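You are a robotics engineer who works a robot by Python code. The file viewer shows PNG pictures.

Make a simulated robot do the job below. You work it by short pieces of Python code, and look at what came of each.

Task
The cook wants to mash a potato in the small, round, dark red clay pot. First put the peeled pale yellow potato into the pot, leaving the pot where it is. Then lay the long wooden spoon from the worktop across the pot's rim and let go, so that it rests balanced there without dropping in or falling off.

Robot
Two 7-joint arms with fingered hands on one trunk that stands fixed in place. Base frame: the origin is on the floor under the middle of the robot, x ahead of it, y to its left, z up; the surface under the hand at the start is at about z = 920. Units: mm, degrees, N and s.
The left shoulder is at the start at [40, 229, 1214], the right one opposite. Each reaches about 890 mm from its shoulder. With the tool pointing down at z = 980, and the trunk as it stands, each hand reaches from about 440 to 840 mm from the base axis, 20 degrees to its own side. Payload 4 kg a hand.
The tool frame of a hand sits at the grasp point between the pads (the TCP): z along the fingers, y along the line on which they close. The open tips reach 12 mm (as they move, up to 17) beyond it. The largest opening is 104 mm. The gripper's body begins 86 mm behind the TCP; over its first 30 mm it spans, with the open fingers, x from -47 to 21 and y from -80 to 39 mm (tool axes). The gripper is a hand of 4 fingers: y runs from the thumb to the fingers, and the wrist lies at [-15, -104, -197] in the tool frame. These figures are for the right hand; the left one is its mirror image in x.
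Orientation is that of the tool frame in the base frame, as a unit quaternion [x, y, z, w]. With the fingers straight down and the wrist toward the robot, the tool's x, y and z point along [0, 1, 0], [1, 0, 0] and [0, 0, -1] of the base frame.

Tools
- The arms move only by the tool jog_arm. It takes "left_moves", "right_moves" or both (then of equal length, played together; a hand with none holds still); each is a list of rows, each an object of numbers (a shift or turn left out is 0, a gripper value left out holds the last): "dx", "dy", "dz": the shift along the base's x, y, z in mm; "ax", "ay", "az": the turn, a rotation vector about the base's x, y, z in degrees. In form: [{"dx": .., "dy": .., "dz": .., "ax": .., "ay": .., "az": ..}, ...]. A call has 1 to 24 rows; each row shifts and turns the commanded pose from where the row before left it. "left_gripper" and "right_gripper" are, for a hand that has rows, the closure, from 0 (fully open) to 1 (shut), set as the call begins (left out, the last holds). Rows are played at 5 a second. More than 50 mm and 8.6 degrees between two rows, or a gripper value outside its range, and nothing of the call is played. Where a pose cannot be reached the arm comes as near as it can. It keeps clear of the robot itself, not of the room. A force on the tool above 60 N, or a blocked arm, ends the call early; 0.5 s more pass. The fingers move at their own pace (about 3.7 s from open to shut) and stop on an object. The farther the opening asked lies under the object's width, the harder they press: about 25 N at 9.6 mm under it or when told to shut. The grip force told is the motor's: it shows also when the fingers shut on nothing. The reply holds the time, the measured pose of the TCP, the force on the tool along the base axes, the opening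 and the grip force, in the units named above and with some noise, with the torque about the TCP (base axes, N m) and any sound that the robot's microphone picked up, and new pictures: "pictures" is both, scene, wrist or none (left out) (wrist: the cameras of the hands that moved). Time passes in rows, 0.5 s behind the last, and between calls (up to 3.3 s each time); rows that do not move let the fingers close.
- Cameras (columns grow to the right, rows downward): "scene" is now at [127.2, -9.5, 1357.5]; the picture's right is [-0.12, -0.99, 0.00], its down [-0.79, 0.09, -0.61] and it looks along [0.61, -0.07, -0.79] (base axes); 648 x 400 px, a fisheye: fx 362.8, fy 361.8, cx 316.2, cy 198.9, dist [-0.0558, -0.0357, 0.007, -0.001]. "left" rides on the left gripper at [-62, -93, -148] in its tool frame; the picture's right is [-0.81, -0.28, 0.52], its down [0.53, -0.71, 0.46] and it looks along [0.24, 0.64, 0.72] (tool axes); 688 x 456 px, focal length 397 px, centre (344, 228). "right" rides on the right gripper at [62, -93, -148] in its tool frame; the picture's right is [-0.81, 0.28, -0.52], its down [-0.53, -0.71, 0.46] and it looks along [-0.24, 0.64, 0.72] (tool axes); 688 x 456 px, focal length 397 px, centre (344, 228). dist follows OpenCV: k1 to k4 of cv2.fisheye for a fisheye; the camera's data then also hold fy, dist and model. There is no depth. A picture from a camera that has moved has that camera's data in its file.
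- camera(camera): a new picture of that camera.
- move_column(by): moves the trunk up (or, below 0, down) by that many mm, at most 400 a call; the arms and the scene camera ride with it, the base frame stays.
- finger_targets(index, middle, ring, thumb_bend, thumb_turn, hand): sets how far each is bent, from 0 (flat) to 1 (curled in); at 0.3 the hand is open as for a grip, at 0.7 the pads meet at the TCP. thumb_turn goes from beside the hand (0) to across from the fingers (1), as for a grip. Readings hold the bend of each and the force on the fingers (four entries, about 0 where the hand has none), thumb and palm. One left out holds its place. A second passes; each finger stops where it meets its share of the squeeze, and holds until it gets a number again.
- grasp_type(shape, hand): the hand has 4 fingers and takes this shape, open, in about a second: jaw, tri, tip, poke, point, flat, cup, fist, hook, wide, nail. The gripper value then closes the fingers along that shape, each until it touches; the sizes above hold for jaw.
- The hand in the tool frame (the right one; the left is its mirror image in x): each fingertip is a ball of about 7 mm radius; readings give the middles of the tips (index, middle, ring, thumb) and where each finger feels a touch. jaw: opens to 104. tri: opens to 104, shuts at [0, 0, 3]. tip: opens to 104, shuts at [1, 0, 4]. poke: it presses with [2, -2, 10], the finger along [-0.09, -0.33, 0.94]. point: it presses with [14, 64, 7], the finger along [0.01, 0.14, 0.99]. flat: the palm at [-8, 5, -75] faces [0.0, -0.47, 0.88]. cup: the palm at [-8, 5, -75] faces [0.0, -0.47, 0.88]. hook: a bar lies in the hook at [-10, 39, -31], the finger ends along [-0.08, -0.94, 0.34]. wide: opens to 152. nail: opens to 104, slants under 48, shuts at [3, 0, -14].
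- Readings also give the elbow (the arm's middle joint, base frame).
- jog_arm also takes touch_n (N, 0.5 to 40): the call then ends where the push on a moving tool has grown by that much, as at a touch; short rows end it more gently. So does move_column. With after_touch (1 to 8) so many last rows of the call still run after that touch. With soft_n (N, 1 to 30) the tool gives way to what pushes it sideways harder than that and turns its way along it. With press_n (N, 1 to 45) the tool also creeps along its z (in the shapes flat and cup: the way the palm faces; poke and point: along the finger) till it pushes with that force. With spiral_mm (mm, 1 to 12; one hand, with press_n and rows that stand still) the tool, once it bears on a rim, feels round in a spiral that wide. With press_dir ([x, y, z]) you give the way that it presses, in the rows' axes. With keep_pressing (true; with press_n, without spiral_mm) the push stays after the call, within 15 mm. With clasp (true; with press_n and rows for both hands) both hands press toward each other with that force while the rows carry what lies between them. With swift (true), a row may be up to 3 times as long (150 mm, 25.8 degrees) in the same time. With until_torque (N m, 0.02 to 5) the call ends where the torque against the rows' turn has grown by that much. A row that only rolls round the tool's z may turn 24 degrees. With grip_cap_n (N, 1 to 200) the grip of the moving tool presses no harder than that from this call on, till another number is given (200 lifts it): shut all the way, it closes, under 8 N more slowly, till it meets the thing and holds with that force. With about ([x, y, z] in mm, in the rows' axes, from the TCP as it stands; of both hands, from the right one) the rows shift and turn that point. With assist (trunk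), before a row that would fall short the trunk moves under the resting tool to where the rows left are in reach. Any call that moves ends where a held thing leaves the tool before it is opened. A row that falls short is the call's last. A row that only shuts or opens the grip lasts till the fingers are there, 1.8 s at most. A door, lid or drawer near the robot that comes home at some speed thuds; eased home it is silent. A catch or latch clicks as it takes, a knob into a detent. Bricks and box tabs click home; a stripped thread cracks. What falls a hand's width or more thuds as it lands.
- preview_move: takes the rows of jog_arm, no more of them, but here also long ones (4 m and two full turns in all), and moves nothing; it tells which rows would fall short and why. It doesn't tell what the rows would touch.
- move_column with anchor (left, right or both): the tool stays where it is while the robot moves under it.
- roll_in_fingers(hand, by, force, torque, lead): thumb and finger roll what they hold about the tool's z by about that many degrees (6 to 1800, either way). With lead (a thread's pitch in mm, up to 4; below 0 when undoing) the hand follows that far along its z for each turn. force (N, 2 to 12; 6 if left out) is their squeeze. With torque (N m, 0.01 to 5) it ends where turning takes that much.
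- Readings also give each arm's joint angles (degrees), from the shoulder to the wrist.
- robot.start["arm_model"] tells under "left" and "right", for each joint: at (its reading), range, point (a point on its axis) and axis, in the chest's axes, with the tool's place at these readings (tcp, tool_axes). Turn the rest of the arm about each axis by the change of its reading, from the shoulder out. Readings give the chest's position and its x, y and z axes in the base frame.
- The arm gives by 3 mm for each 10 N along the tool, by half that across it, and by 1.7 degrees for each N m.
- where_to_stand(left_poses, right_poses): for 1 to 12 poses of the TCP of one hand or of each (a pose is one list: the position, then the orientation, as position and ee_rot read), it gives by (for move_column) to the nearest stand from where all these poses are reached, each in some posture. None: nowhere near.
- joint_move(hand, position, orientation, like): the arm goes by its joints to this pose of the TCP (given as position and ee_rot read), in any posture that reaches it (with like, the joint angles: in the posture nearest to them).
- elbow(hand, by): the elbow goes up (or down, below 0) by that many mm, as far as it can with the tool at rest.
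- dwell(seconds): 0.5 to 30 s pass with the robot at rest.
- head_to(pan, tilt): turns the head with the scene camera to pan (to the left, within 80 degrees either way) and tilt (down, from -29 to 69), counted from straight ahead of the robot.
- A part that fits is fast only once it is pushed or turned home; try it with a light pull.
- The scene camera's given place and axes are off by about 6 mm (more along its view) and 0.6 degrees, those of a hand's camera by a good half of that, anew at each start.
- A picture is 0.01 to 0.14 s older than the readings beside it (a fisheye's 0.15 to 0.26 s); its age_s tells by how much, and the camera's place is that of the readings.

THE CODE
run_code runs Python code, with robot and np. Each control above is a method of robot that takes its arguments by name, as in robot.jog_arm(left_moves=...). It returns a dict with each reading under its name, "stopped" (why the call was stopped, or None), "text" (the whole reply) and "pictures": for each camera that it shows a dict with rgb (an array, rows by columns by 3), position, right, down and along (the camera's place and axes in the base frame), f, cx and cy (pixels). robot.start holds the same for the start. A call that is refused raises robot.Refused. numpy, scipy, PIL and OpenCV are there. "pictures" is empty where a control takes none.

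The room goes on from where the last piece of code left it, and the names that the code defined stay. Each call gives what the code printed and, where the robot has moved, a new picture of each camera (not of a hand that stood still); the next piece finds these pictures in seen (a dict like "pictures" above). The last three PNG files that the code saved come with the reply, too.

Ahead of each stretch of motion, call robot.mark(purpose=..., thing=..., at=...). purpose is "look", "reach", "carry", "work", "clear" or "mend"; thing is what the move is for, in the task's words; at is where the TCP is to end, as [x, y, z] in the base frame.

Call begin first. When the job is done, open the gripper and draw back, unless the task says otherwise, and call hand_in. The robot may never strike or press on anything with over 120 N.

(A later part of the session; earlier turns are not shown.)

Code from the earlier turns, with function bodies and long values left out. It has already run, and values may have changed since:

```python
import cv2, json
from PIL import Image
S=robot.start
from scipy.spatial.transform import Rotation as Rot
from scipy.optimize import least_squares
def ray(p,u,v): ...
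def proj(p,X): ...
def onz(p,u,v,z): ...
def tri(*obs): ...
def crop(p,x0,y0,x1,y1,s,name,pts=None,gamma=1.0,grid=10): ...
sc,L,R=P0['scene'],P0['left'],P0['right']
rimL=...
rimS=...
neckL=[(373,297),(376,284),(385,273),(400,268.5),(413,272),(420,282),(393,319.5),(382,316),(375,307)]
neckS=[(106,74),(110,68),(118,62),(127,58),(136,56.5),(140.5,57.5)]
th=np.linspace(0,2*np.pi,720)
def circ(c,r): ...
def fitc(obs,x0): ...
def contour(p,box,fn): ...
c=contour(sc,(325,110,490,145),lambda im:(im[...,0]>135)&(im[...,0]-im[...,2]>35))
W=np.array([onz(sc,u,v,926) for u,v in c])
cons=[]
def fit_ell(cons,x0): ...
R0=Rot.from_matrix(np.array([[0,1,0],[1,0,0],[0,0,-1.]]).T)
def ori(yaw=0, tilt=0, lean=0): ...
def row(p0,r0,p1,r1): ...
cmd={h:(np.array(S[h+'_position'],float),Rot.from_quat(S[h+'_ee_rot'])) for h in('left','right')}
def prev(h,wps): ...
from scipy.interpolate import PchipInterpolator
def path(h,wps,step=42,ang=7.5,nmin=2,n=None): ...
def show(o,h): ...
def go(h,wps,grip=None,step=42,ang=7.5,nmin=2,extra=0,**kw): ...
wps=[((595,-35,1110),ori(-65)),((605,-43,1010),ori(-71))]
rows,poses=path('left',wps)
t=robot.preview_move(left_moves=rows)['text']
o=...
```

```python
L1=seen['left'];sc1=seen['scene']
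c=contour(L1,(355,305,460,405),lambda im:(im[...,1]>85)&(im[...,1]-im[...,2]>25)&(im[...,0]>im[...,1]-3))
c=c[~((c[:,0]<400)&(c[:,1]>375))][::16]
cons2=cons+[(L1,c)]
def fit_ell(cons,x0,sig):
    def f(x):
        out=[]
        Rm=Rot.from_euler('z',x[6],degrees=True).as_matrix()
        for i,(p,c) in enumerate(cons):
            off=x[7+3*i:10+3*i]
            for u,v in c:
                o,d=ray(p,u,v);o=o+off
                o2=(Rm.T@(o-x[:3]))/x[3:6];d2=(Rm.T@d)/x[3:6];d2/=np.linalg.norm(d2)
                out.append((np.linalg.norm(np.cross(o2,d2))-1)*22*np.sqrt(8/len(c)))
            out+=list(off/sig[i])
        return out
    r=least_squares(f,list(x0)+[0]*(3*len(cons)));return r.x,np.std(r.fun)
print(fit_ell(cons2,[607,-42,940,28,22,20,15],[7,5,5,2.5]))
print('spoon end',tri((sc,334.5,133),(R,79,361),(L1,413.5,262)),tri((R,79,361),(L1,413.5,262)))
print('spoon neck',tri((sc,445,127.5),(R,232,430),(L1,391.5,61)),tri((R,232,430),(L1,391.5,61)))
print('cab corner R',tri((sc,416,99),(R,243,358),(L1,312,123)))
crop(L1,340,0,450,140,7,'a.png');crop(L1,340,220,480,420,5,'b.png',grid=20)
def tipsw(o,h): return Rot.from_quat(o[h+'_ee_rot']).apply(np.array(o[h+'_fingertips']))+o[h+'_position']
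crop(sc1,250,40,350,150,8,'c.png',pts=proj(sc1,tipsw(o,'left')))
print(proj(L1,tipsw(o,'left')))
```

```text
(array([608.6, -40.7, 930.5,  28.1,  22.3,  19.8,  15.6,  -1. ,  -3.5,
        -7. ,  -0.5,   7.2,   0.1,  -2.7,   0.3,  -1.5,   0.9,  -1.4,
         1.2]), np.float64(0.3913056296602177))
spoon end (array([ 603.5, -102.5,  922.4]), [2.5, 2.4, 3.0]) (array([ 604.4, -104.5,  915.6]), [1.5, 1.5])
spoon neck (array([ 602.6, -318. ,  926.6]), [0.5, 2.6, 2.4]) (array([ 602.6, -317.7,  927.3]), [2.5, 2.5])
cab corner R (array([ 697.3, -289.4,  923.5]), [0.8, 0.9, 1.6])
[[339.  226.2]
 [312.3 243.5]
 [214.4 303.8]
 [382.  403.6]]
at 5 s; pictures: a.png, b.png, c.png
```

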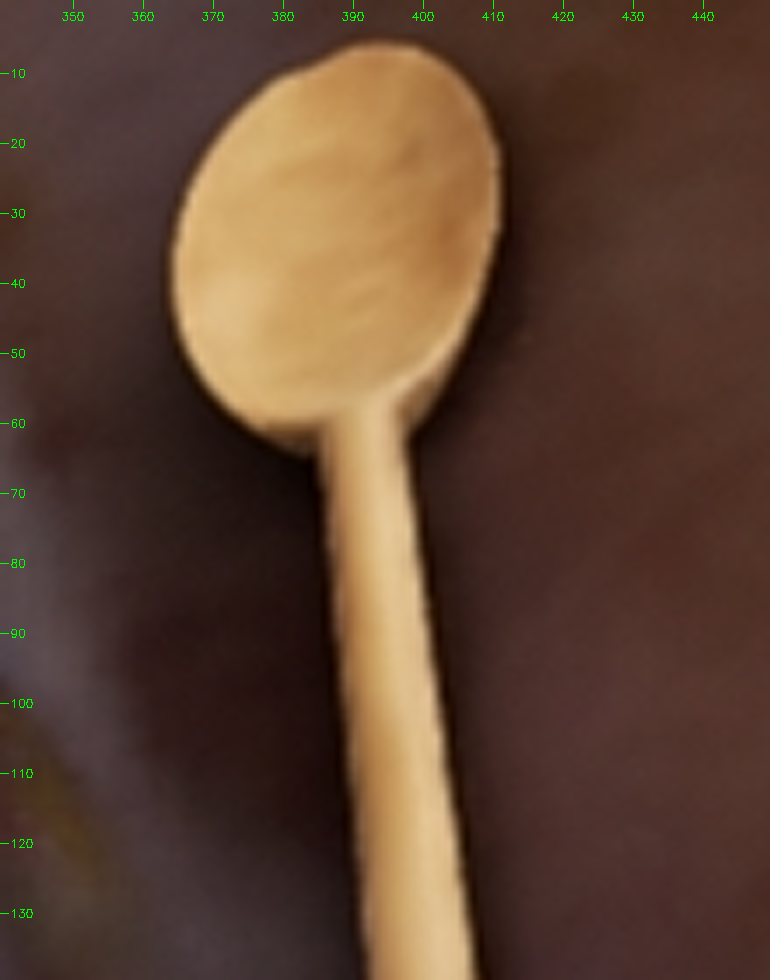

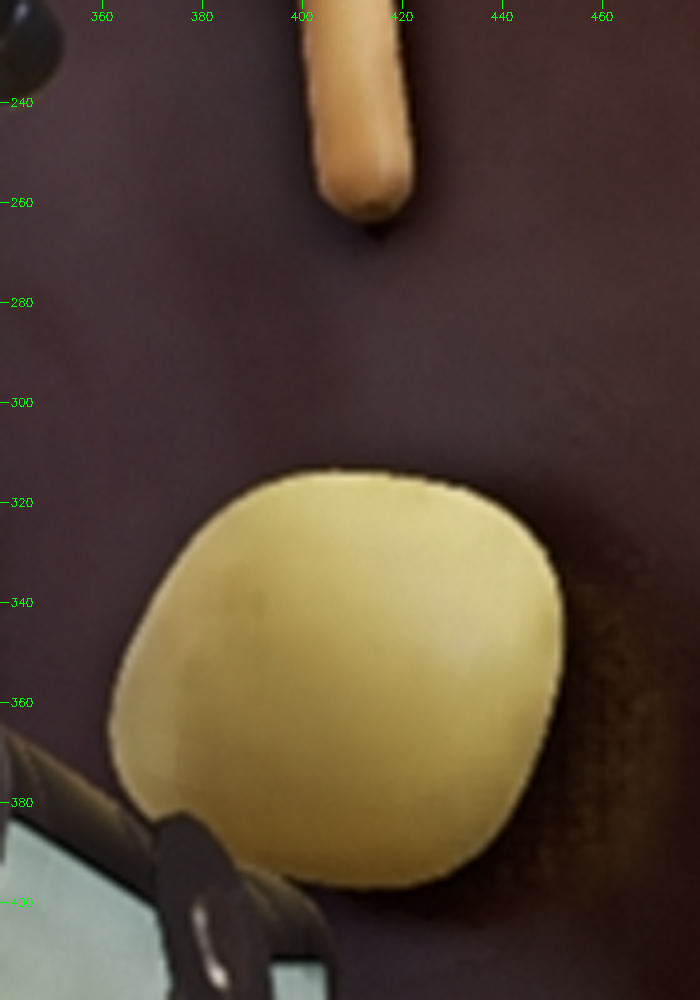

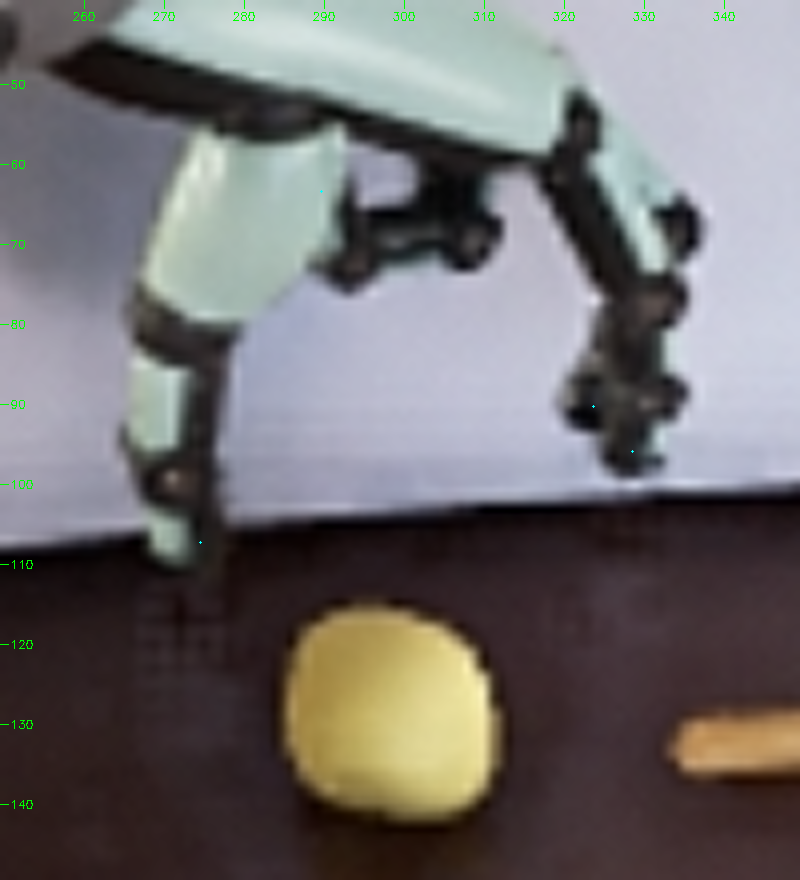

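```python
oL1=o
def multi(items,name,r=14,s=12,gamma=0.8):
    ims=[]
    for p,u,v in items:
        x0,y0=int(round(u))-r,int(round(v))-r
        pad=cv2.copyMakeBorder(p['rgb'],50,50,50,50,cv2.BORDER_CONSTANT)
        im=pad[y0+50:y0+50+2*r,x0+50:x0+50+2*r]
        im=(255*(im/255.)**gamma).astype(np.uint8)
        im=cv2.resize(im,None,fx=s,fy=s,interpolation=cv2.INTER_CUBIC).copy()
        cv2.drawMarker(im,(int((u-x0+.5)*s),int((v-y0+.5)*s)),(0,255,0),cv2.MARKER_CROSS,s,1)
        cv2.putText(im,f'{u:.1f},{v:.1f}',(5,15),0,.5,(0,255,0),1)
        ims.append(im)
    while len(ims)%4: ims.append(ims[0]*0)
    Image.fromarray(np.vstack([np.hstack(ims[i:i+4]) for i in range(0,len(ims),4)])).save(name)
multi([(sc,416,99),(R,243,358),(L1,312,123),(L1,339,226.2),(sc,237.5,109),(L,525.5,246.5),(L1,312.3,243.5),(L,*proj(L,tipsw(S,'left'))[0]),(sc,140.5,163),(L,505,402),(sc,81,172),(L,421,444),(sc,163,203),(L,533,416),(R,*proj(R,tipsw(S,'right'))[0]),(R,*proj(R,tipsw(S,'right'))[1])],'a.png',r=18,s=9)
```

```text
at 5 s; pictures: a.png
```

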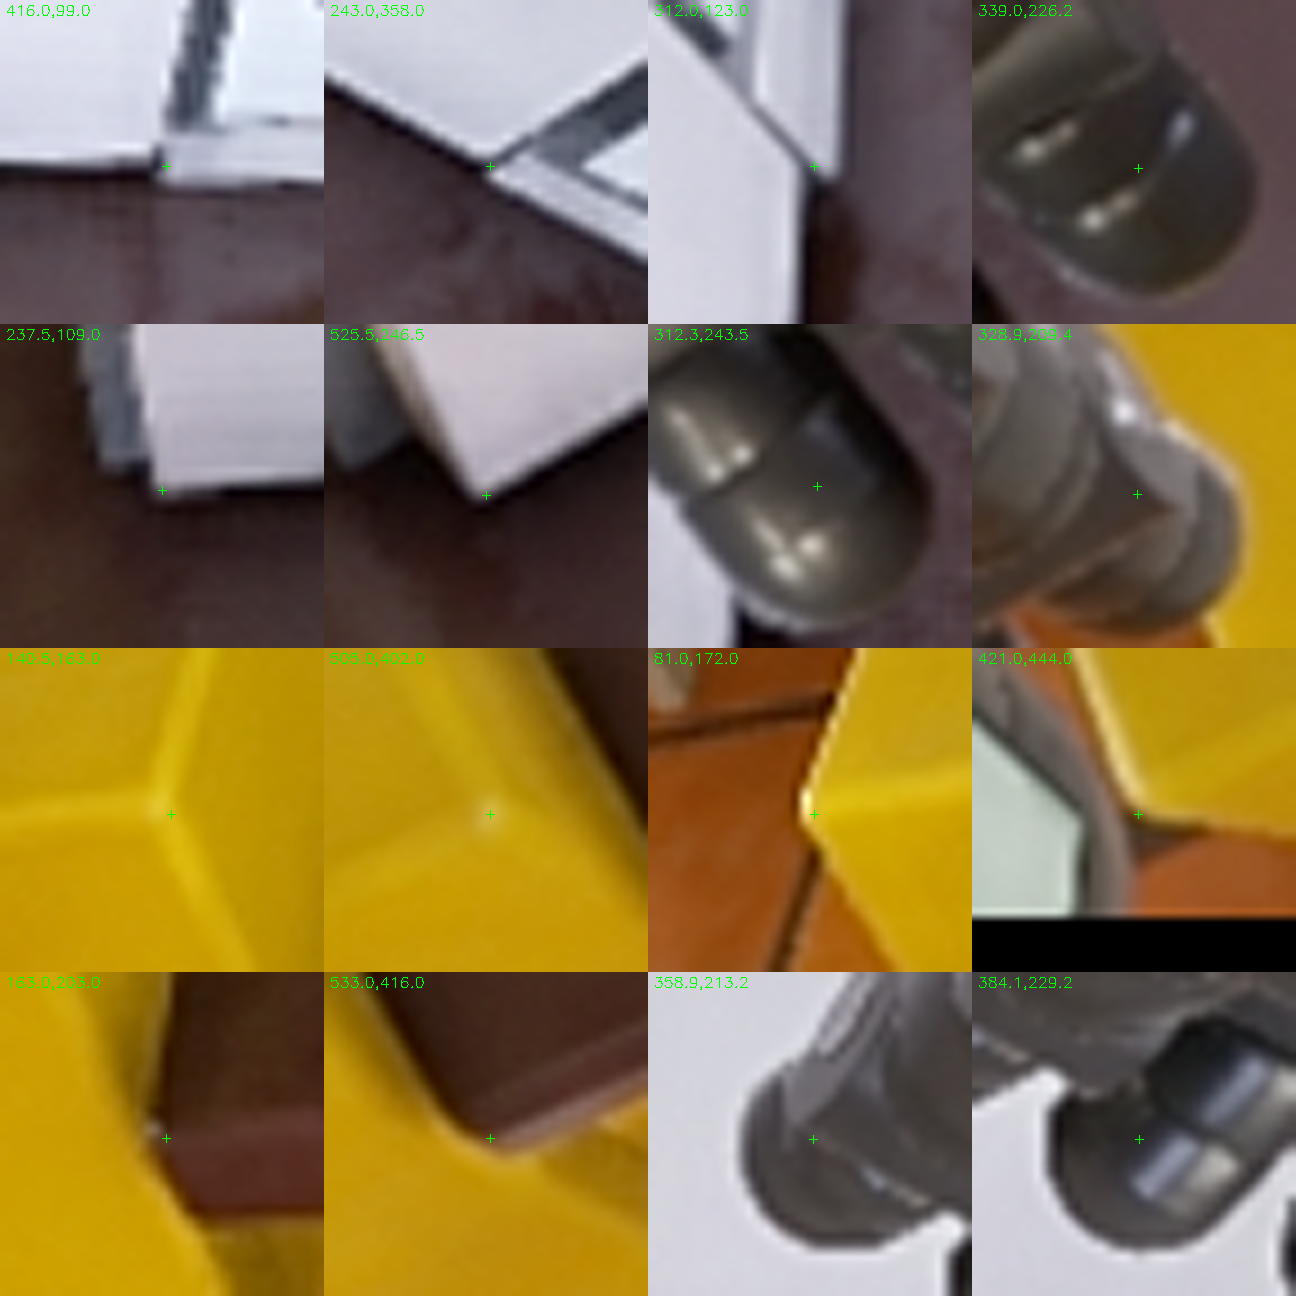

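```python
def corr(p,e):
    M=np.stack([p['right'],p['down'],p['along']],1)
    M2=M@Rot.from_rotvec(e[3:],degrees=True).as_matrix()
    q=dict(p);q['position']=p['position']+M@e[:3];q['right'],q['down'],q['along']=M2.T;return q
views={'sc':(sc,0),'L':(L,1),'R':(R,2),'L1':(L1,1),'sc1':(sc1,0)}
marks={'cabR':[('sc',415,98.3,1),('R',242.5,358.3,1),('L1',310.5,123,1)],
'cabL':[('sc',236.8,109,1),('L',525,246.8,1)],
'led1':[('sc',139.5,162,1),('L',505,402,1)],'led2':[('sc',80.5,171,1),('L',421,443,1.5)],
'send':[('sc',335,132.7,1.5),('R',80.5,360.7,1.5),('L1',413.5,259,2.5)],
'neck':[('sc',445,127,1.5),('R',232,430,1.5),('L1',391.5,61,2)]}
t1=tipsw(oL1,'left');tr=tipsw(S,'right');tl=tipsw(S,'left')
known=[('L1',t1[0],339.5,228,2.5),('L1',t1[1],312.5,247,2.5),('R',tr[0],363,213.3,2.5),('R',tr[1],386,229.3,2.5),('sc1',t1[0],328,95,1.2),('sc1',t1[3],273,107,1.5)]
sil=[('sc',cons[0][1][::2]),('L',cons[1][1][::3]),('R',cons[2][1][::3]),('L1',c[::2])]
rims=[('L',rimL),('sc',rimS)]
def bundle():
    names=list(marks);vn=list(views)
    X0=[tri(*[(views[v][0],a,b) for v,a,b,s in marks[n]])[0] for n in names]
    x0=np.r_[np.zeros(18),[608,-41,935,28,22,20,15],[641,250.5,1110,44],np.ravel(X0),np.zeros(6*len(vn))]
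    sg=np.r_[4,4,7,.4,.4,.4,2.2,2.2,3.5,.25,.25,.25,2.2,2.2,3.5,.25,.25,.25]
    k=29+3*len(names)
    def f(x):
        V={n:corr(views[n][0],x[6*views[n][1]:6*views[n][1]+6]+x[k+6*j:k+6*j+6]) for j,n in enumerate(vn)}
        out=list(x[:18]/sg)+list(x[k:]/np.tile([.6,.6,.6,.12,.12,.12],len(vn)))
        for j,n in enumerate(names):
            for v,a,b,s in marks[n]: out+=list((proj(V[v],x[29+3*j:32+3*j])[0]-[a,b])/s)
        for v,X,a,b,s in known: out+=list((proj(V[v],X)[0]-[a,b])/s)
        Rm=Rot.from_euler('z',x[24],degrees=True).as_matrix()
        for v,cc in sil:
            for a,b in cc:
                o_,d=ray(V[v],a,b);o2=(Rm.T@(o_-x[18:21]))/x[21:24];d2=(Rm.T@d)/x[21:24];d2/=np.linalg.norm(d2)
                out.append((np.linalg.norm(np.cross(o2,d2))-1)*22*np.sqrt(3/len(cc)))
        for v,cc in rims:
            for a,b in cc:
                W=onz(V[v],a,b,x[27]);out.append((np.linalg.norm(W[:2]-x[25:27])-x[28])*np.sqrt(3/len(cc))/(2 if v.startswith('sc') else 1))
        return np.array(out)
    r=least_squares(f,x0);x=r.x
    sd=np.sqrt(np.diag(np.linalg.inv(r.jac.T@r.jac)))
    print('cost',2*r.cost);print(x[:18].reshape(3,6));print('potato',x[18:25],sd[18:25]);print('rim',x[25:29],sd[25:29])
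    for j,n in enumerate(names):print(n,x[29+3*j:32+3*j],sd[29+3*j:32+3*j])
    return x
xb=bundle()
```

```text
cost 28.82086693485733
[[ 2.5  1.  -0.7 -0.1 -0.  -0.1]
 [-0.4 -0.8  5.  -0.1 -0.1  0.3]
 [-1.1 -0.1 -2.2 -0.  -0.1 -0.1]]
potato [607.6 -39.5 936.4  27.7  21.9  19.9  17.5] [1.9 1.3 3.4 0.8 0.6 2.3 5.4]
rim [ 645.8  254.1 1105.9   44.4] [3.2 2.  4.1 0.7]
cabR [ 695.3 -286.7  925.6] [2.2 2.6 3.1]
cabL [693.5  75.5 928.3] [4.2 1.7 5.8]
led1 [ 494.   208.3 1006.8] [2.3 1.8 4.7]
led2 [ 492.4  324.6 1009.3] [3.  3.2 5.7]
send [ 602.1 -104.   924.1] [2.1 1.9 4.1]
neck [ 601.9 -317.2  926.4] [2.1 3.1 3.6]
at 5 s; pictures: none, as the robot has not moved
```

```python
robot.mark(purpose='reach',thing='peeled pale yellow potato',at=[608,-40,939])
o=go('left',[((608,-39.5,939),ori(-72))],grip=0.34,step=20)
show(o,'left')
if not o['stopped'] and np.linalg.norm(o['left_force'])<3:
    o=robot.jog_arm(left_moves=[{}],left_gripper=1.0,grip_cap_n=9)
    print(o['text'])
```

```text
stopped None t 6.6
  position [605.2, -38.5, 938.3]
  ee_rot [0.988, 0.155, -0.002, 0.001]
  force [-0.6, 0.0, 0.0]
  ft_torque [0.0, -0.02, -0.02]
  width 68.5
  gripper_force 0.1
  bend [0.43, 0.44, 0.95, 0.44, 0.99]
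  finger forces [0.0, 0.0, 0.0, 0.0, 0.0, 0.1]
  fingertips [[-9.0, 41.3, 3.8], [8.7, 41.3, 3.6], [24.6, -7.3, -54.5], [0.2, -42.1, 2.6]]
  joint angles [75.8, 18.1, -79.0, 74.7, 87.2, -56.9, -20.7]
  elbow [368.0, 308.6, 1135.3]
clock: 8.7
left_position: [605.2, -38.5, 938.2]
left_ee_rot: [0.988, 0.155, -0.002, 0.001]
left_force: [-0.3, -0.7, -0.2]
left_mean force: [-0.08, 0.01, -0.02]
left_ft_torque: [0.02, 0.02, 0.01]
left_width: 38.4
left_gripper_force: 6.8
left_shape: tri
left_bend: [0.57, 0.57, 0.98, 0.54, 1.0]
left_finger forces: [2.9, 3.6, 0.0, 0.0, 6.1, 0.0]
left_fingertips: [[-9.2, 24.5, 3.8], [8.3, 24.9, 3.7], [25.6, -7.4, -60.0], [-1.4, -29.5, 3.9]]
left_touch: [[-6.7, 19.7, 4.3], [6.4, 20.2, 3.6], -, [0.0, -23.3, 0.1]]
left_joint angles: [75.8, 18.1, -79.0, 74.7, 87.2, -56.9, -20.7]
left_elbow: [368.0, 308.6, 1135.3]
right_position: [586.5, -224.1, 1373.4]
right_ee_rot: [0.709, 0.705, -0.001, 0.001]
right_force: [0.0, -0.1, -0.5]
right_mean force: [0.15, 0.09, -0.12]
right_ft_torque: [-0.03, 0.0, -0.01]
right_width: 103.8
right_gripper_force: 0.1
right_shape: jaw
right_bend: [0.3, 0.3, 0.3, 0.3, 0.97]
right_finger forces: [0.0, 0.0, 0.1, 0.1, 0.1, 0.1]
right_fingertips: [[6.5, 58.4, 3.9], [-11.1, 59.1, 3.9], [-28.2, 59.8, -0.2], [-0.7, -58.7, 2.3]]
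right_joint angles: [128.1, 37.3, -85.4, 76.5, -91.0, 94.9, -140.8]
right_elbow: [269.2, -415.2, 1396.1]
left joints allow a turn about the tool's z of: [40.0, -150.0]
trunk travel left (down, up): [-419.0, 88.0]
chest position: [17.0, -1.1, 1213.3]
chest axes: [[0.9999, 0.0, -0.0139], [0.0, 1.0, 0.0001], [0.0139, -0.0001, 0.9999]]
head pan, tilt: [-6.9, 51.5]
at 9 s; pictures: scene, left
```

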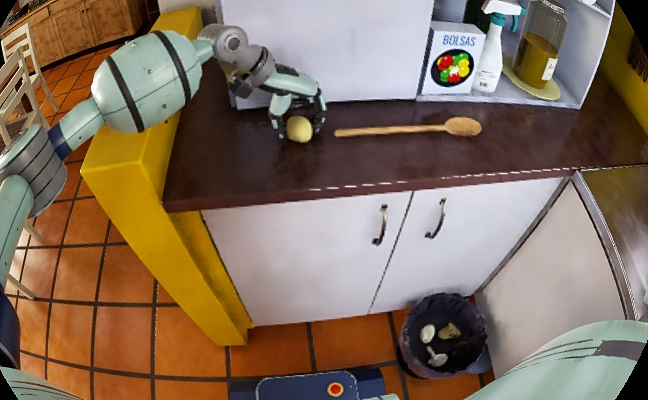

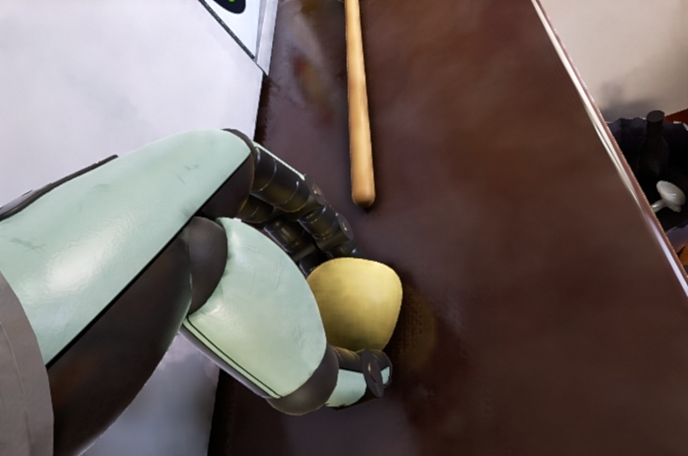

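```python
L2=seen['left'];oL2=o
wps=[((604,-36,1030),ori(-72)),((610,60,1160),ori(-70)),((632,190,1178),ori(-63)),((645,253,1160),ori(-60))]
rows,poses=path('left',wps,step=35)
t=robot.preview_move(left_moves=rows)['text'];print(len(rows),t)
print(np.array([p for p,r in poses]))
if 'every row' in t:
    robot.mark(purpose='carry',thing='peeled pale yellow potato',at=[645,253,1112])
    o=go('left',wps,step=35);show(o,'left');print(o['left_touch'])
```

```text
16 every row is in reach
left fingertips at the last pose, as now bent (base frame): [[647.0, 229.0, 1155.0], [662.0, 236.0, 1155.0], [661.0, 272.0, 1219.0], [627.0, 278.0, 1156.0]]
[[ 607.3  -39.4  949.9]
 [ 605.9  -39.   971.8]
 [ 604.4  -37.6 1004.6]
 [ 604.   -35.1 1037.4]
 [ 604.5  -25.3 1068.7]
 [ 605.3   -9.5 1097.5]
 [ 606.5   10.5 1123.6]
 [ 608.1   34.4 1146. ]
 [ 610.3   63.3 1161. ]
 [ 614.5   95.1 1168.4]
 [ 620.   127.1 1173.5]
 [ 626.1  159.2 1176.8]
 [ 632.3  191.5 1178. ]
 [ 638.6  223.1 1171.9]
 [ 642.8  243.1 1164.2]
 [ 645.   253.  1160. ]]
stopped None t 12.7
  position [642.7, 255.1, 1157.0]
  ee_rot [0.966, 0.257, -0.002, 0.0]
  force [0.3, -0.2, -1.5]
  ft_torque [-0.01, 0.0, 0.0]
  width 36.6
  gripper_force 9.1
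  bend [0.57, 0.57, 1.0, 0.55, 1.0]
  finger forces [3.3, 4.4, 0.0, 0.0, 7.8, 0.1]
  fingertips [[-9.2, 24.5, 3.8], [9.1, 23.1, 4.5], [25.4, -4.1, -66.4], [0.3, -28.3, 2.8]]
  joint angles [92.5, 43.4, -66.6, 69.0, 103.0, -82.6, -32.9]
  elbow [310.5, 441.8, 1236.3]
[[-7.2, 19.1, 3.8], [8.4, 19.8, 4.1], None, [-0.7, -22.3, 1.7]]
at 13 s; pictures: scene, left
```

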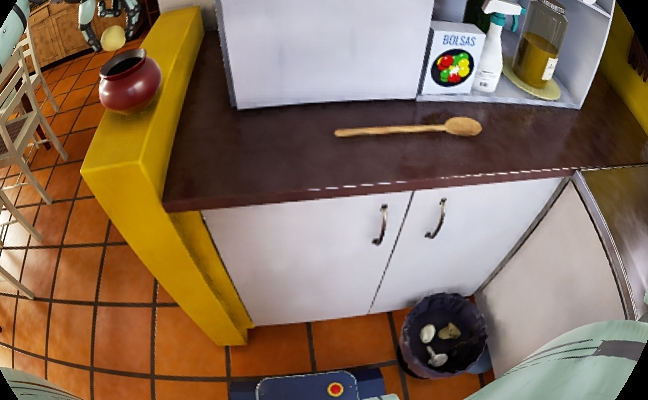

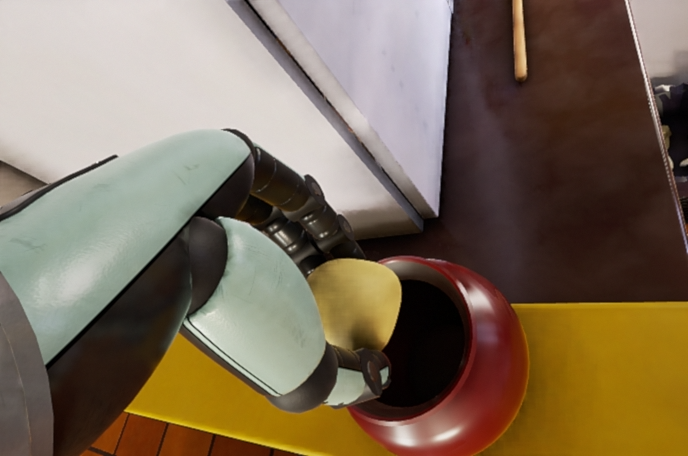

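```python
a=robot.camera(camera='left');L3=a['pictures']['left'];print(a.get('left_position'),a.get('left_ee_rot'),L3['position'],seen['left']['position'])
a2=robot.camera(camera='scene');sc3=a2['pictures']['scene'];oL3=o
print(a2['text'])
crop(L3,330,235,540,456,5,'a.png',pts=proj(corr(L3,xb[6:12]),circ(xb[25:28],xb[28])[::12]),gamma=.7,grid=20)
crop(sc3,70,0,180,120,8,'b.png',pts=np.r_[proj(corr(sc3,xb[:6]),circ(xb[25:28],xb[28])[::20]),proj(corr(sc3,xb[:6]),tipsw(o,'left'))],gamma=.7)
multi([(L3,438,216),(L3,521,79),(L2,364.5,204),(L2,265,74)],'c.png',r=18,s=9)
```

```text
None None [ 542.1  304.9 1305.9] [ 542.1  304.9 1305.9]
taken
at 13 s; pictures: a.png, b.png, c.png
```

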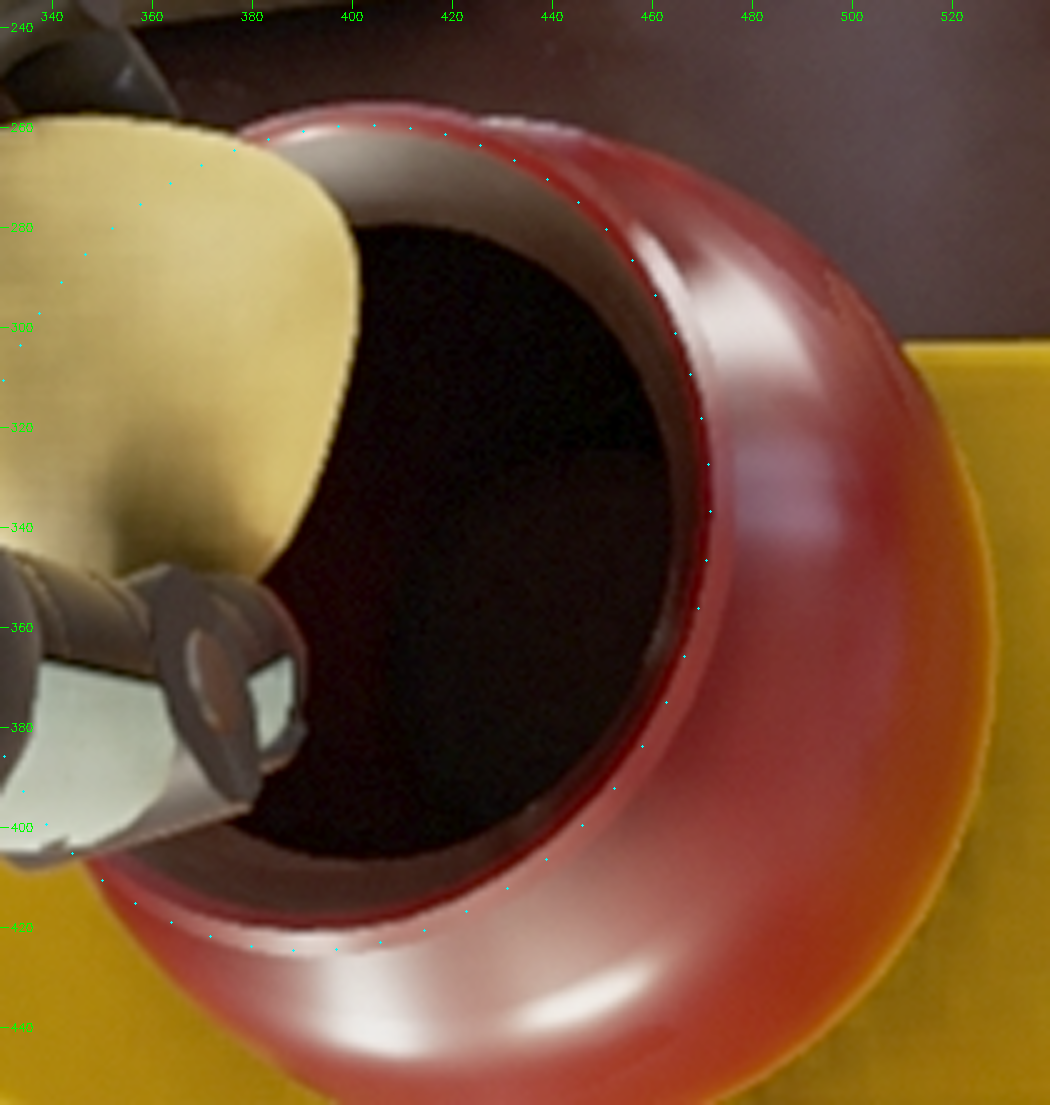

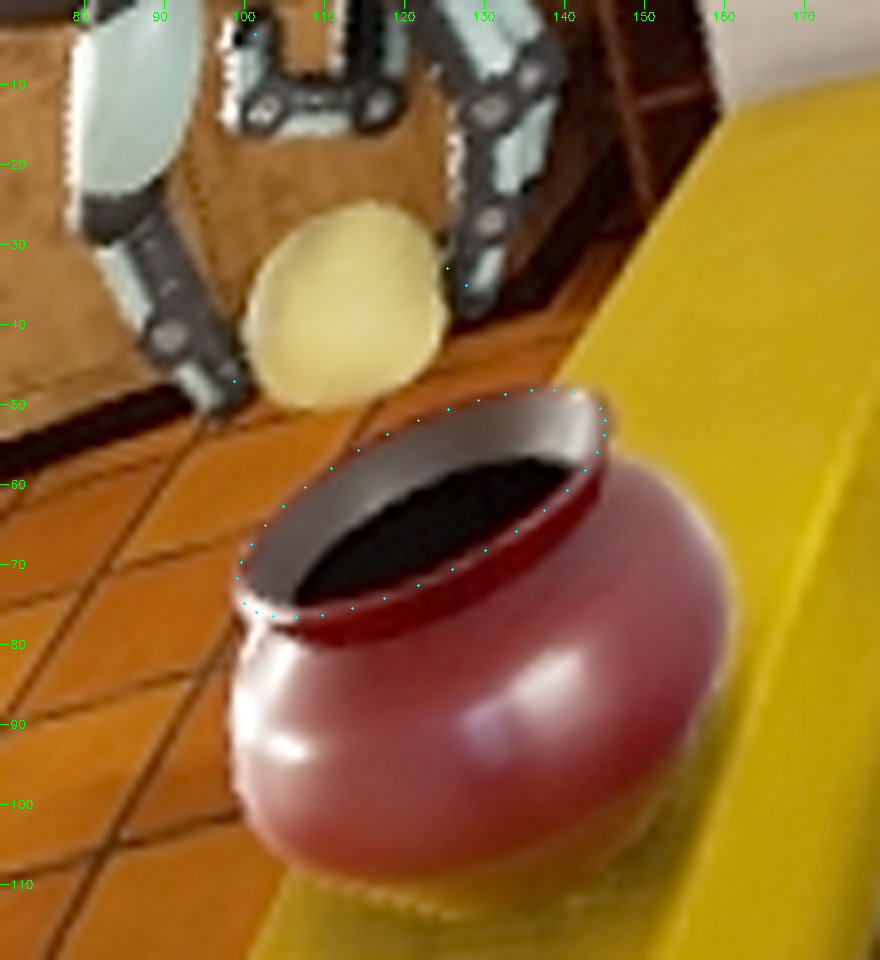

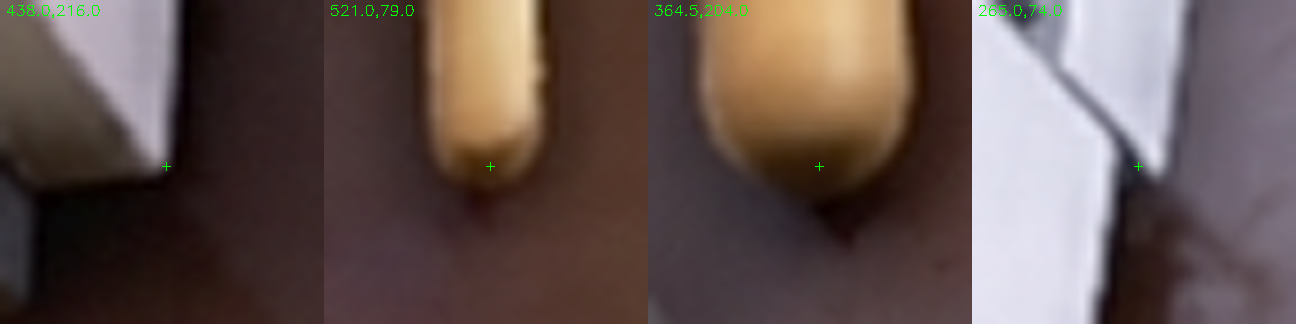

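```python
views.update({'L2':(L2,1),'L3':(L3,1),'sc3':(sc3,0)})
marks['cabL'].append(('L3',438,216.7,1));marks['cabR'].append(('L2',262.8,71.3,1))
marks['send']+= [('L3',520.5,79,1.5),('L2',364,204,2.5)]
t3=tipsw(oL3,'left')
known+=[('sc3',t3[0],128.3,35.7,1.2),('sc3',t3[3],97.5,47.5,1.5)]
rims.append(('L3',[(385,260),(405,257.5),(425,261),(445,272),(461,290),(471,315),(473.5,337),(469,365),(455,390),(432,410),(405,421),(380,421.5),(358,413)]))
xb=bundle()
V3=corr(L3,xb[6:12])
print(fitc([(corr(L,xb[6:12]),neckL),(corr(sc,xb[:6]),neckS),(V3,[(405,279.5),(425,281.5),(445,293),(459,313),(464,338),(459,366),(440,393),(420,404),(400,406),(380,401)])],[645,253,1094,34]))
print('tcp from cam',L3['position']-Rot.from_quat(o['left_ee_rot']).apply([-62,-93,-148]), L1['position']-Rot.from_quat(oL1['left_ee_rot']).apply([-62,-93,-148]),L2['position']-Rot.from_quat(oL2['left_ee_rot']).apply([-62,-93,-148]))
print(t3)
```

```text
cost 31.60892144397093
[[ 2.6  0.6 -1.1 -0.1 -0.1 -0. ]
 [-0.3 -1.   5.1 -0.1 -0.2  0.3]
 [-1.1 -0.1 -2.5 -0.  -0.1 -0.1]]
potato [607.4 -39.3 936.6  27.6  21.9  19.9  17.6] [1.7 1.2 2.8 0.8 0.6 2.3 5.4]
rim [ 644.8  253.6 1107.2   44.3] [1.6 1.2 2.1 0.5]
cabR [ 695.4 -286.5  925.4] [1.9 2.4 2.6]
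cabL [693.6  76.  927.3] [2.  1.6 3.3]
led1 [ 493.6  208.2 1007.9] [2.  1.6 3.6]
led2 [ 491.9  324.2 1010.6] [2.6 2.8 4.2]
send [ 601.9 -103.7  923.6] [1.6 1.8 2.8]
neck [ 602.  -317.1  926.2] [2.  3.  3.5]
(array([ 643.8,  253.2, 1094.8,   35.4]), array([0.4, 0.2, 0.8, 0.1, 0.2, 0.6, 1. , 0.8, 0.7, 0.2, 0.2, 0.3, 0.3,
       0.3, 0.4, 0.2, 0.2, 0.2, 0.2, 0.2, 0.3, 0.9, 0.6, 0.3, 0.3]))
tcp from cam [ 641.5  254.9 1157.6] [ 603.4  -43.3 1008.7] [605.5 -39.  937.6]
[[ 646.9  229.3 1153.2]
 [ 662.1  239.6 1152.4]
 [ 663.   271.3 1223.3]
 [ 628.9  279.8 1154.2]]
at 13 s; pictures: none, as the robot has not moved
```

```python
cmd['left']=(np.array([642.1,255,1157.3]),cmd['left'][1])
robot.mark(purpose='carry',thing='peeled pale yellow potato',at=[645.5,252,1110])
o=go('left',[((645.3,252,1135),ori(-60)),((645.5,251.8,1110),ori(-60))],step=8,touch_n=2.5)
show(o,'left');print(o['left_touch'])
a=robot.camera(camera='left')['pictures']['left'];b=robot.camera(camera='scene')['pictures']['scene']
crop(a,230,170,520,456,3,'a.png',gamma=.7,grid=20);crop(b,70,0,180,120,8,'b.png',gamma=.7)
```

```text
stopped None t 15.2
  position [647.8, 249.1, 1111.8]
  ee_rot [0.966, 0.257, -0.002, 0.001]
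  force [-0.2, 0.4, -1.0]
  ft_torque [-0.01, 0.01, -0.01]
  width 36.6
  gripper_force 9.3
  bend [0.57, 0.57, 1.0, 0.55, 1.0]
  finger forces [3.3, 4.4, 0.0, 0.0, 7.8, 0.0]
  fingertips [[-9.2, 24.5, 3.8], [9.1, 23.1, 4.5], [25.4, -4.1, -66.4], [0.3, -28.3, 2.8]]
  joint angles [87.5, 43.9, -66.5, 71.2, 101.4, -78.4, -33.5]
  elbow [305.7, 447.9, 1214.2]
[[-7.4, 18.1, 4.2], [8.8, 20.4, 3.9], None, [0.1, -22.3, 2.0]]
at 15 s; pictures: scene, left, a.png, b.png
```

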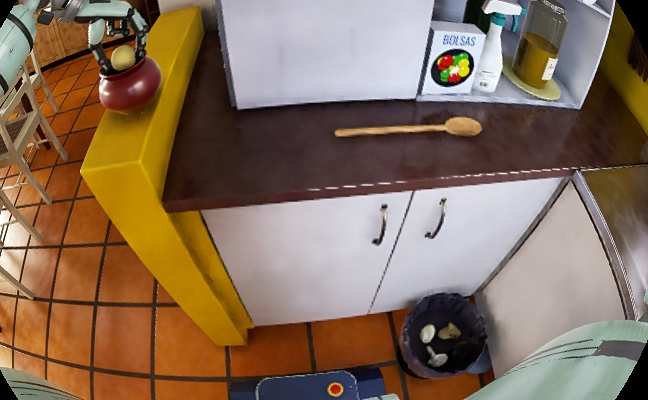

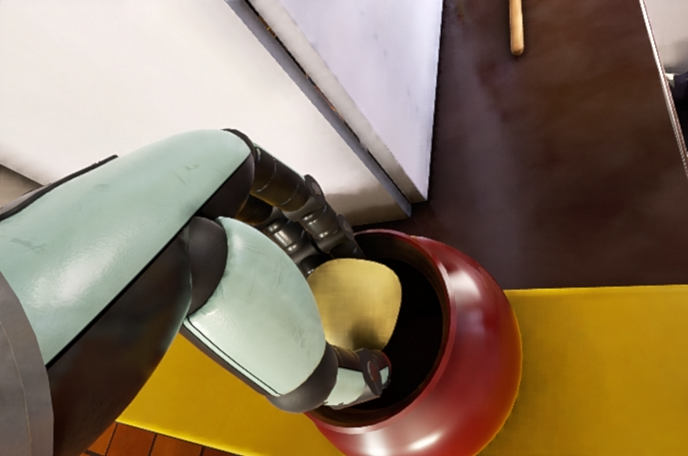

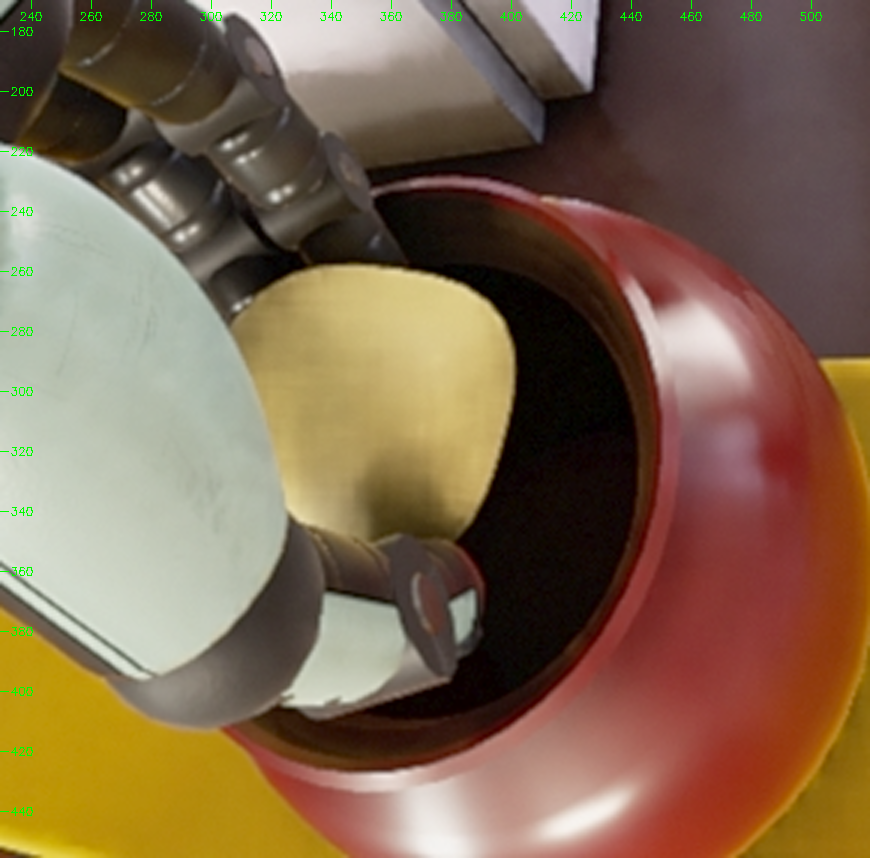

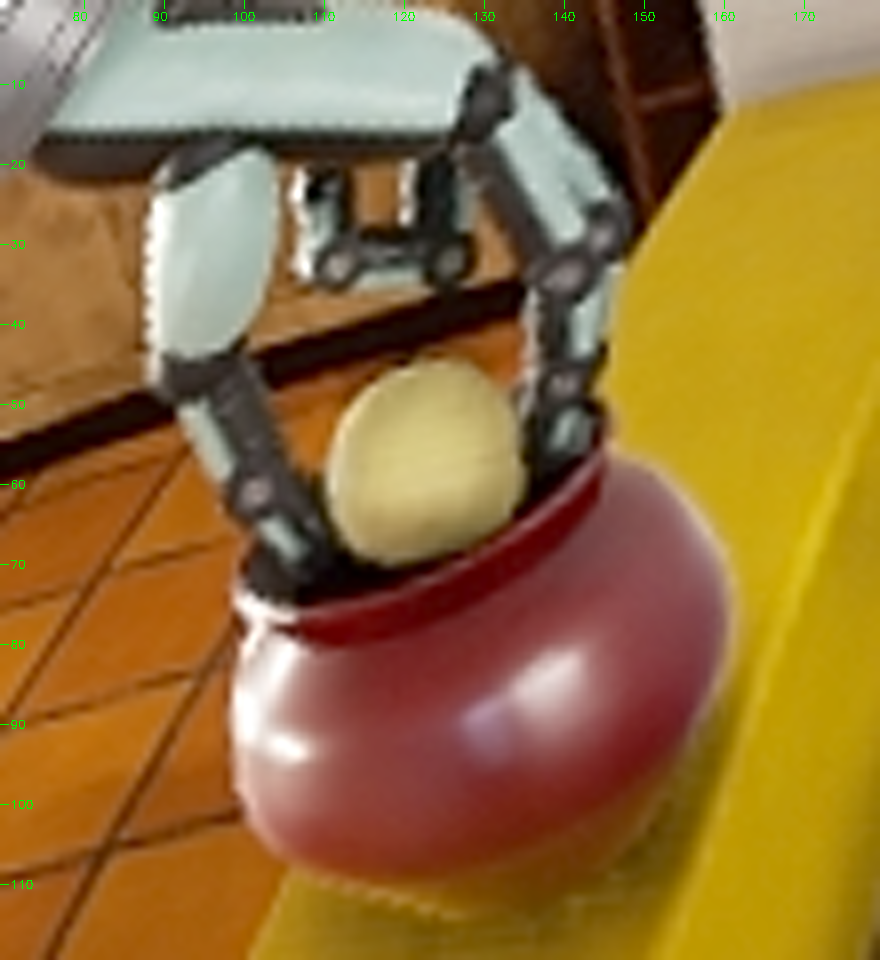

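```python
cmd['left']=(np.array([648.4,249.8,1112.7]),cmd['left'][1])
robot.mark(purpose='carry',thing='peeled pale yellow potato',at=[645.5,252,1108])
o=go('left',[((645.3,252.3,1108),ori(-60))],step=8,touch_n=2.0)
show(o,'left')
robot.mark(purpose='clear',thing='peeled pale yellow potato',at=[645.5,252,1108])
o=robot.jog_arm(left_moves=[{},{}],left_gripper=0.54)
print(o['text'])
```

```text
stopped stopped in row 3 (left hand): the force on the tool changed by as much as was asked; the commanded pose now lies on the row's line, as far along as the tool got t 16.7
  position [642.1, 251.5, 1109.2]
  ee_rot [0.966, 0.258, 0.0, 0.002]
  force [-0.7, 0.4, 0.6]
  ft_torque [-0.05, -0.02, 0.01]
  width 36.6
  gripper_force 9.3
  bend [0.57, 0.57, 1.0, 0.55, 1.0]
  finger forces [3.3, 5.9, 0.1, 0.0, 8.0, 0.1]
  fingertips [[-9.2, 24.5, 3.8], [9.1, 23.1, 4.5], [25.4, -4.1, -66.4], [0.3, -28.3, 2.8]]
  joint angles [86.8, 44.9, -66.3, 72.4, 101.4, -78.0, -33.4]
  elbow [304.5, 452.2, 1213.7]
clock: 18.6
left_position: [642.9, 252.4, 1109.9]
left_ee_rot: [0.966, 0.258, 0.001, 0.002]
left_force: [2.3, -1.5, 4.2]
left_mean force: [0.21, -0.25, 2.36]
left_ft_torque: [-0.08, -0.06, -0.03]
left_width: 46.2
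left_gripper_force: 0.1
left_shape: tri
left_bend: [0.52, 0.54, 1.0, 0.51, 1.0]
left_finger forces: [0.3, 5.7, 0.0, 0.0, 6.6, 0.1]
left_fingertips: [[-9.8, 29.2, 3.9], [9.1, 28.2, 2.9], [25.4, -4.1, -66.4], [0.2, -31.3, 3.3]]
left_touch: [[-14.3, 36.4, 5.7], [10.9, 40.9, 2.6], -, [-4.0, -38.8, 5.7]]
left_joint angles: [86.8, 44.9, -66.2, 72.3, 101.4, -78.0, -33.6]
left_elbow: [304.5, 452.2, 1213.7]
right_position: [586.9, -224.9, 1373.1]
right_ee_rot: [0.709, 0.705, -0.001, 0.001]
right_force: [0.3, -0.1, 0.5]
right_mean force: [-0.06, 0.0, 0.02]
right_ft_torque: [0.02, 0.03, -0.02]
right_width: 103.8
right_gripper_force: 0.1
right_shape: jaw
right_bend: [0.3, 0.3, 0.3, 0.3, 0.97]
right_finger forces: [0.1, 0.0, 0.0, 0.0, 0.0, 0.0]
right_fingertips: [[6.5, 58.4, 3.9], [-11.1, 59.1, 3.9], [-28.2, 59.8, -0.2], [-0.7, -58.7, 2.3]]
right_joint angles: [128.1, 37.4, -85.4, 76.6, -91.0, 94.9, -140.7]
right_elbow: [269.1, -412.3, 1394.9]
left joints allow a turn about the tool's z of: [40.0, -180.0]
trunk travel left (down, up): [-419.0, 88.0]
chest position: [16.5, -1.2, 1213.1]
chest axes: [[0.9999, 0.0001, -0.0134], [-0.0001, 1.0, 0.0003], [0.0134, -0.0003, 0.9999]]
head pan, tilt: [-6.9, 51.5]
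at 19 s; pictures: scene, left
```

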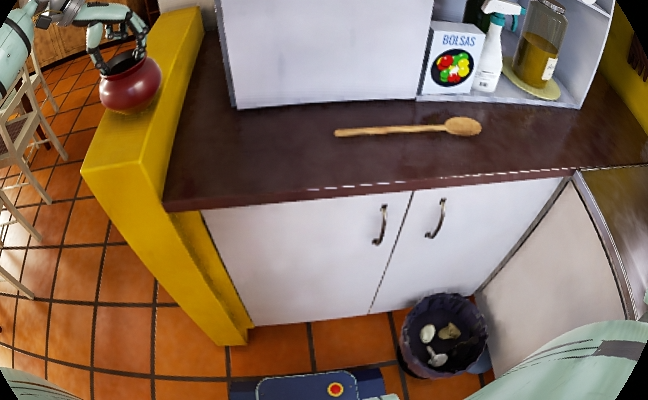

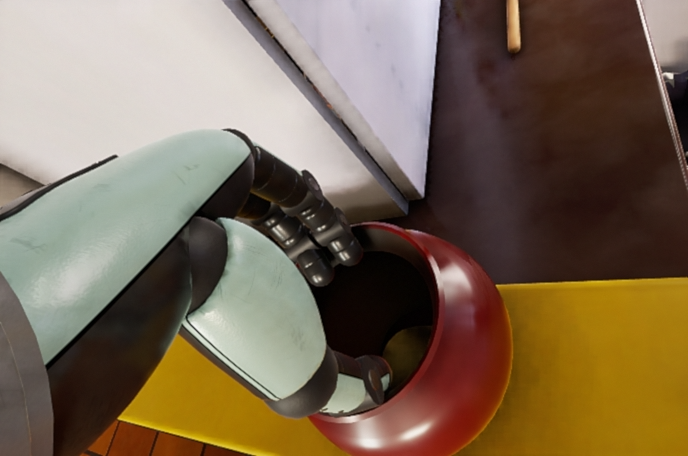

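```python
oRel=o
def ortho(p,z,x0,x1,y0,y1,s=4):
    ys=np.arange(y0,y1,-1/s);xs=np.arange(x1,x0,-1/s)
    Y,X=np.meshgrid(ys,xs)
    q=proj(p,np.stack([X.ravel(),Y.ravel(),np.full(X.size,z)],1)).reshape(*X.shape,2).astype(np.float32)
    return cv2.remap(p['rgb'],q[...,0],q[...,1],cv2.INTER_CUBIC),xs,ys
scs=[robot.camera(camera='scene')['pictures']['scene'] for i in range(6)]
scA=dict(scs[0]);scA['rgb']=np.mean([s_['rgb'] for s_ in scs],0).astype(np.uint8)
ims=[]
for n,p in [('sc',corr(scA,xb[:6])),('R',corr(R,xb[12:18])),('L1',corr(L1,xb[6:12])),('L2',corr(L2,xb[6:12]))]:
    im,xs,ys=ortho(p,926,565,645,-90,-420)
    out=[]
    for y in list(range(-110,-320,-20))+list(range(-320,-410,-10)):
        j=np.argmin(abs(ys-y));col=im[:,j-2:j+3,0].mean(1);m=np.where(col>115)[0]
        if len(m): out.append((y,round(float((xs[m[0]]+xs[m[-1]])/2),1),round(float(xs[m[0]]-xs[m[-1]]),1)))
    print(n,out)
    im=im.copy()
    for y in range(-100,-420,-20):
        j=int(np.argmin(abs(ys-y)));cv2.line(im,(j,0),(j,8),(0,255,0));cv2.putText(im,str(y),(j-18,20),0,.4,(0,255,0))
    ims.append(im)
Image.fromarray(np.vstack(ims)).save('a.png')
```

```text
sc [(-110, 600.5, 18.5), (-130, 600.8, 18.0), (-150, 600.9, 16.8), (-170, 600.6, 18.2), (-190, 599.9, 18.2), (-210, 601.6, 16.8), (-230, 601.2, 18.5), (-250, 600.6, 18.2), (-270, 601.6, 16.8), (-290, 601.8, 15.5), (-310, 601.5, 17.0), (-320, 598.8, 22.5), (-330, 601.5, 39.5), (-340, 604.1, 47.2), (-350, 605.4, 51.2), (-360, 605.9, 54.2), (-370, 605.6, 56.2), (-380, 606.6, 52.8), (-390, 606.5, 46.0), (-400, 607.6, 29.8)]
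R [(-110, 602.2, 12.5), (-130, 602.1, 12.2), (-150, 602.1, 11.8), (-170, 602.1, 12.2), (-190, 602.4, 12.2), (-210, 602.1, 11.8), (-230, 602.5, 11.5), (-250, 602.4, 11.2), (-270, 601.5, 9.5), (-290, 602.1, 10.2), (-310, 602.1, 10.2), (-320, 601.4, 18.2), (-330, 602.4, 35.8), (-340, 602.6, 43.8), (-350, 605.2, 43.5), (-360, 607.6, 40.8), (-370, 609.2, 37.0), (-380, 610.0, 31.5), (-390, 614.8, 34.0), (-400, 631.2, 27.5)]
L1 [(-110, 601.4, 13.2), (-130, 601.4, 13.8), (-150, 601.4, 12.8), (-170, 601.5, 13.0), (-190, 601.8, 13.0), (-210, 601.8, 12.5), (-230, 601.9, 12.2), (-250, 601.5, 11.5), (-270, 602.0, 12.0), (-290, 601.9, 11.2), (-310, 602.1, 10.8), (-320, 599.1, 18.2), (-330, 601.4, 33.8), (-340, 602.2, 42.0), (-350, 602.8, 48.0), (-360, 603.5, 51.0), (-370, 604.5, 51.5), (-380, 605.0, 50.0), (-390, 605.9, 45.2), (-400, 606.5, 36.5)]
L2 [(-110, 600.6, 13.8), (-130, 600.8, 13.5), (-150, 601.0, 14.0), (-170, 601.2, 13.5), (-190, 601.5, 13.5), (-210, 601.4, 13.2), (-230, 601.9, 13.8), (-250, 601.9, 12.8), (-270, 619.0, 46.5), (-290, 620.4, 49.2), (-310, 604.1, 8.8)]
at 20 s; pictures: a.png
```

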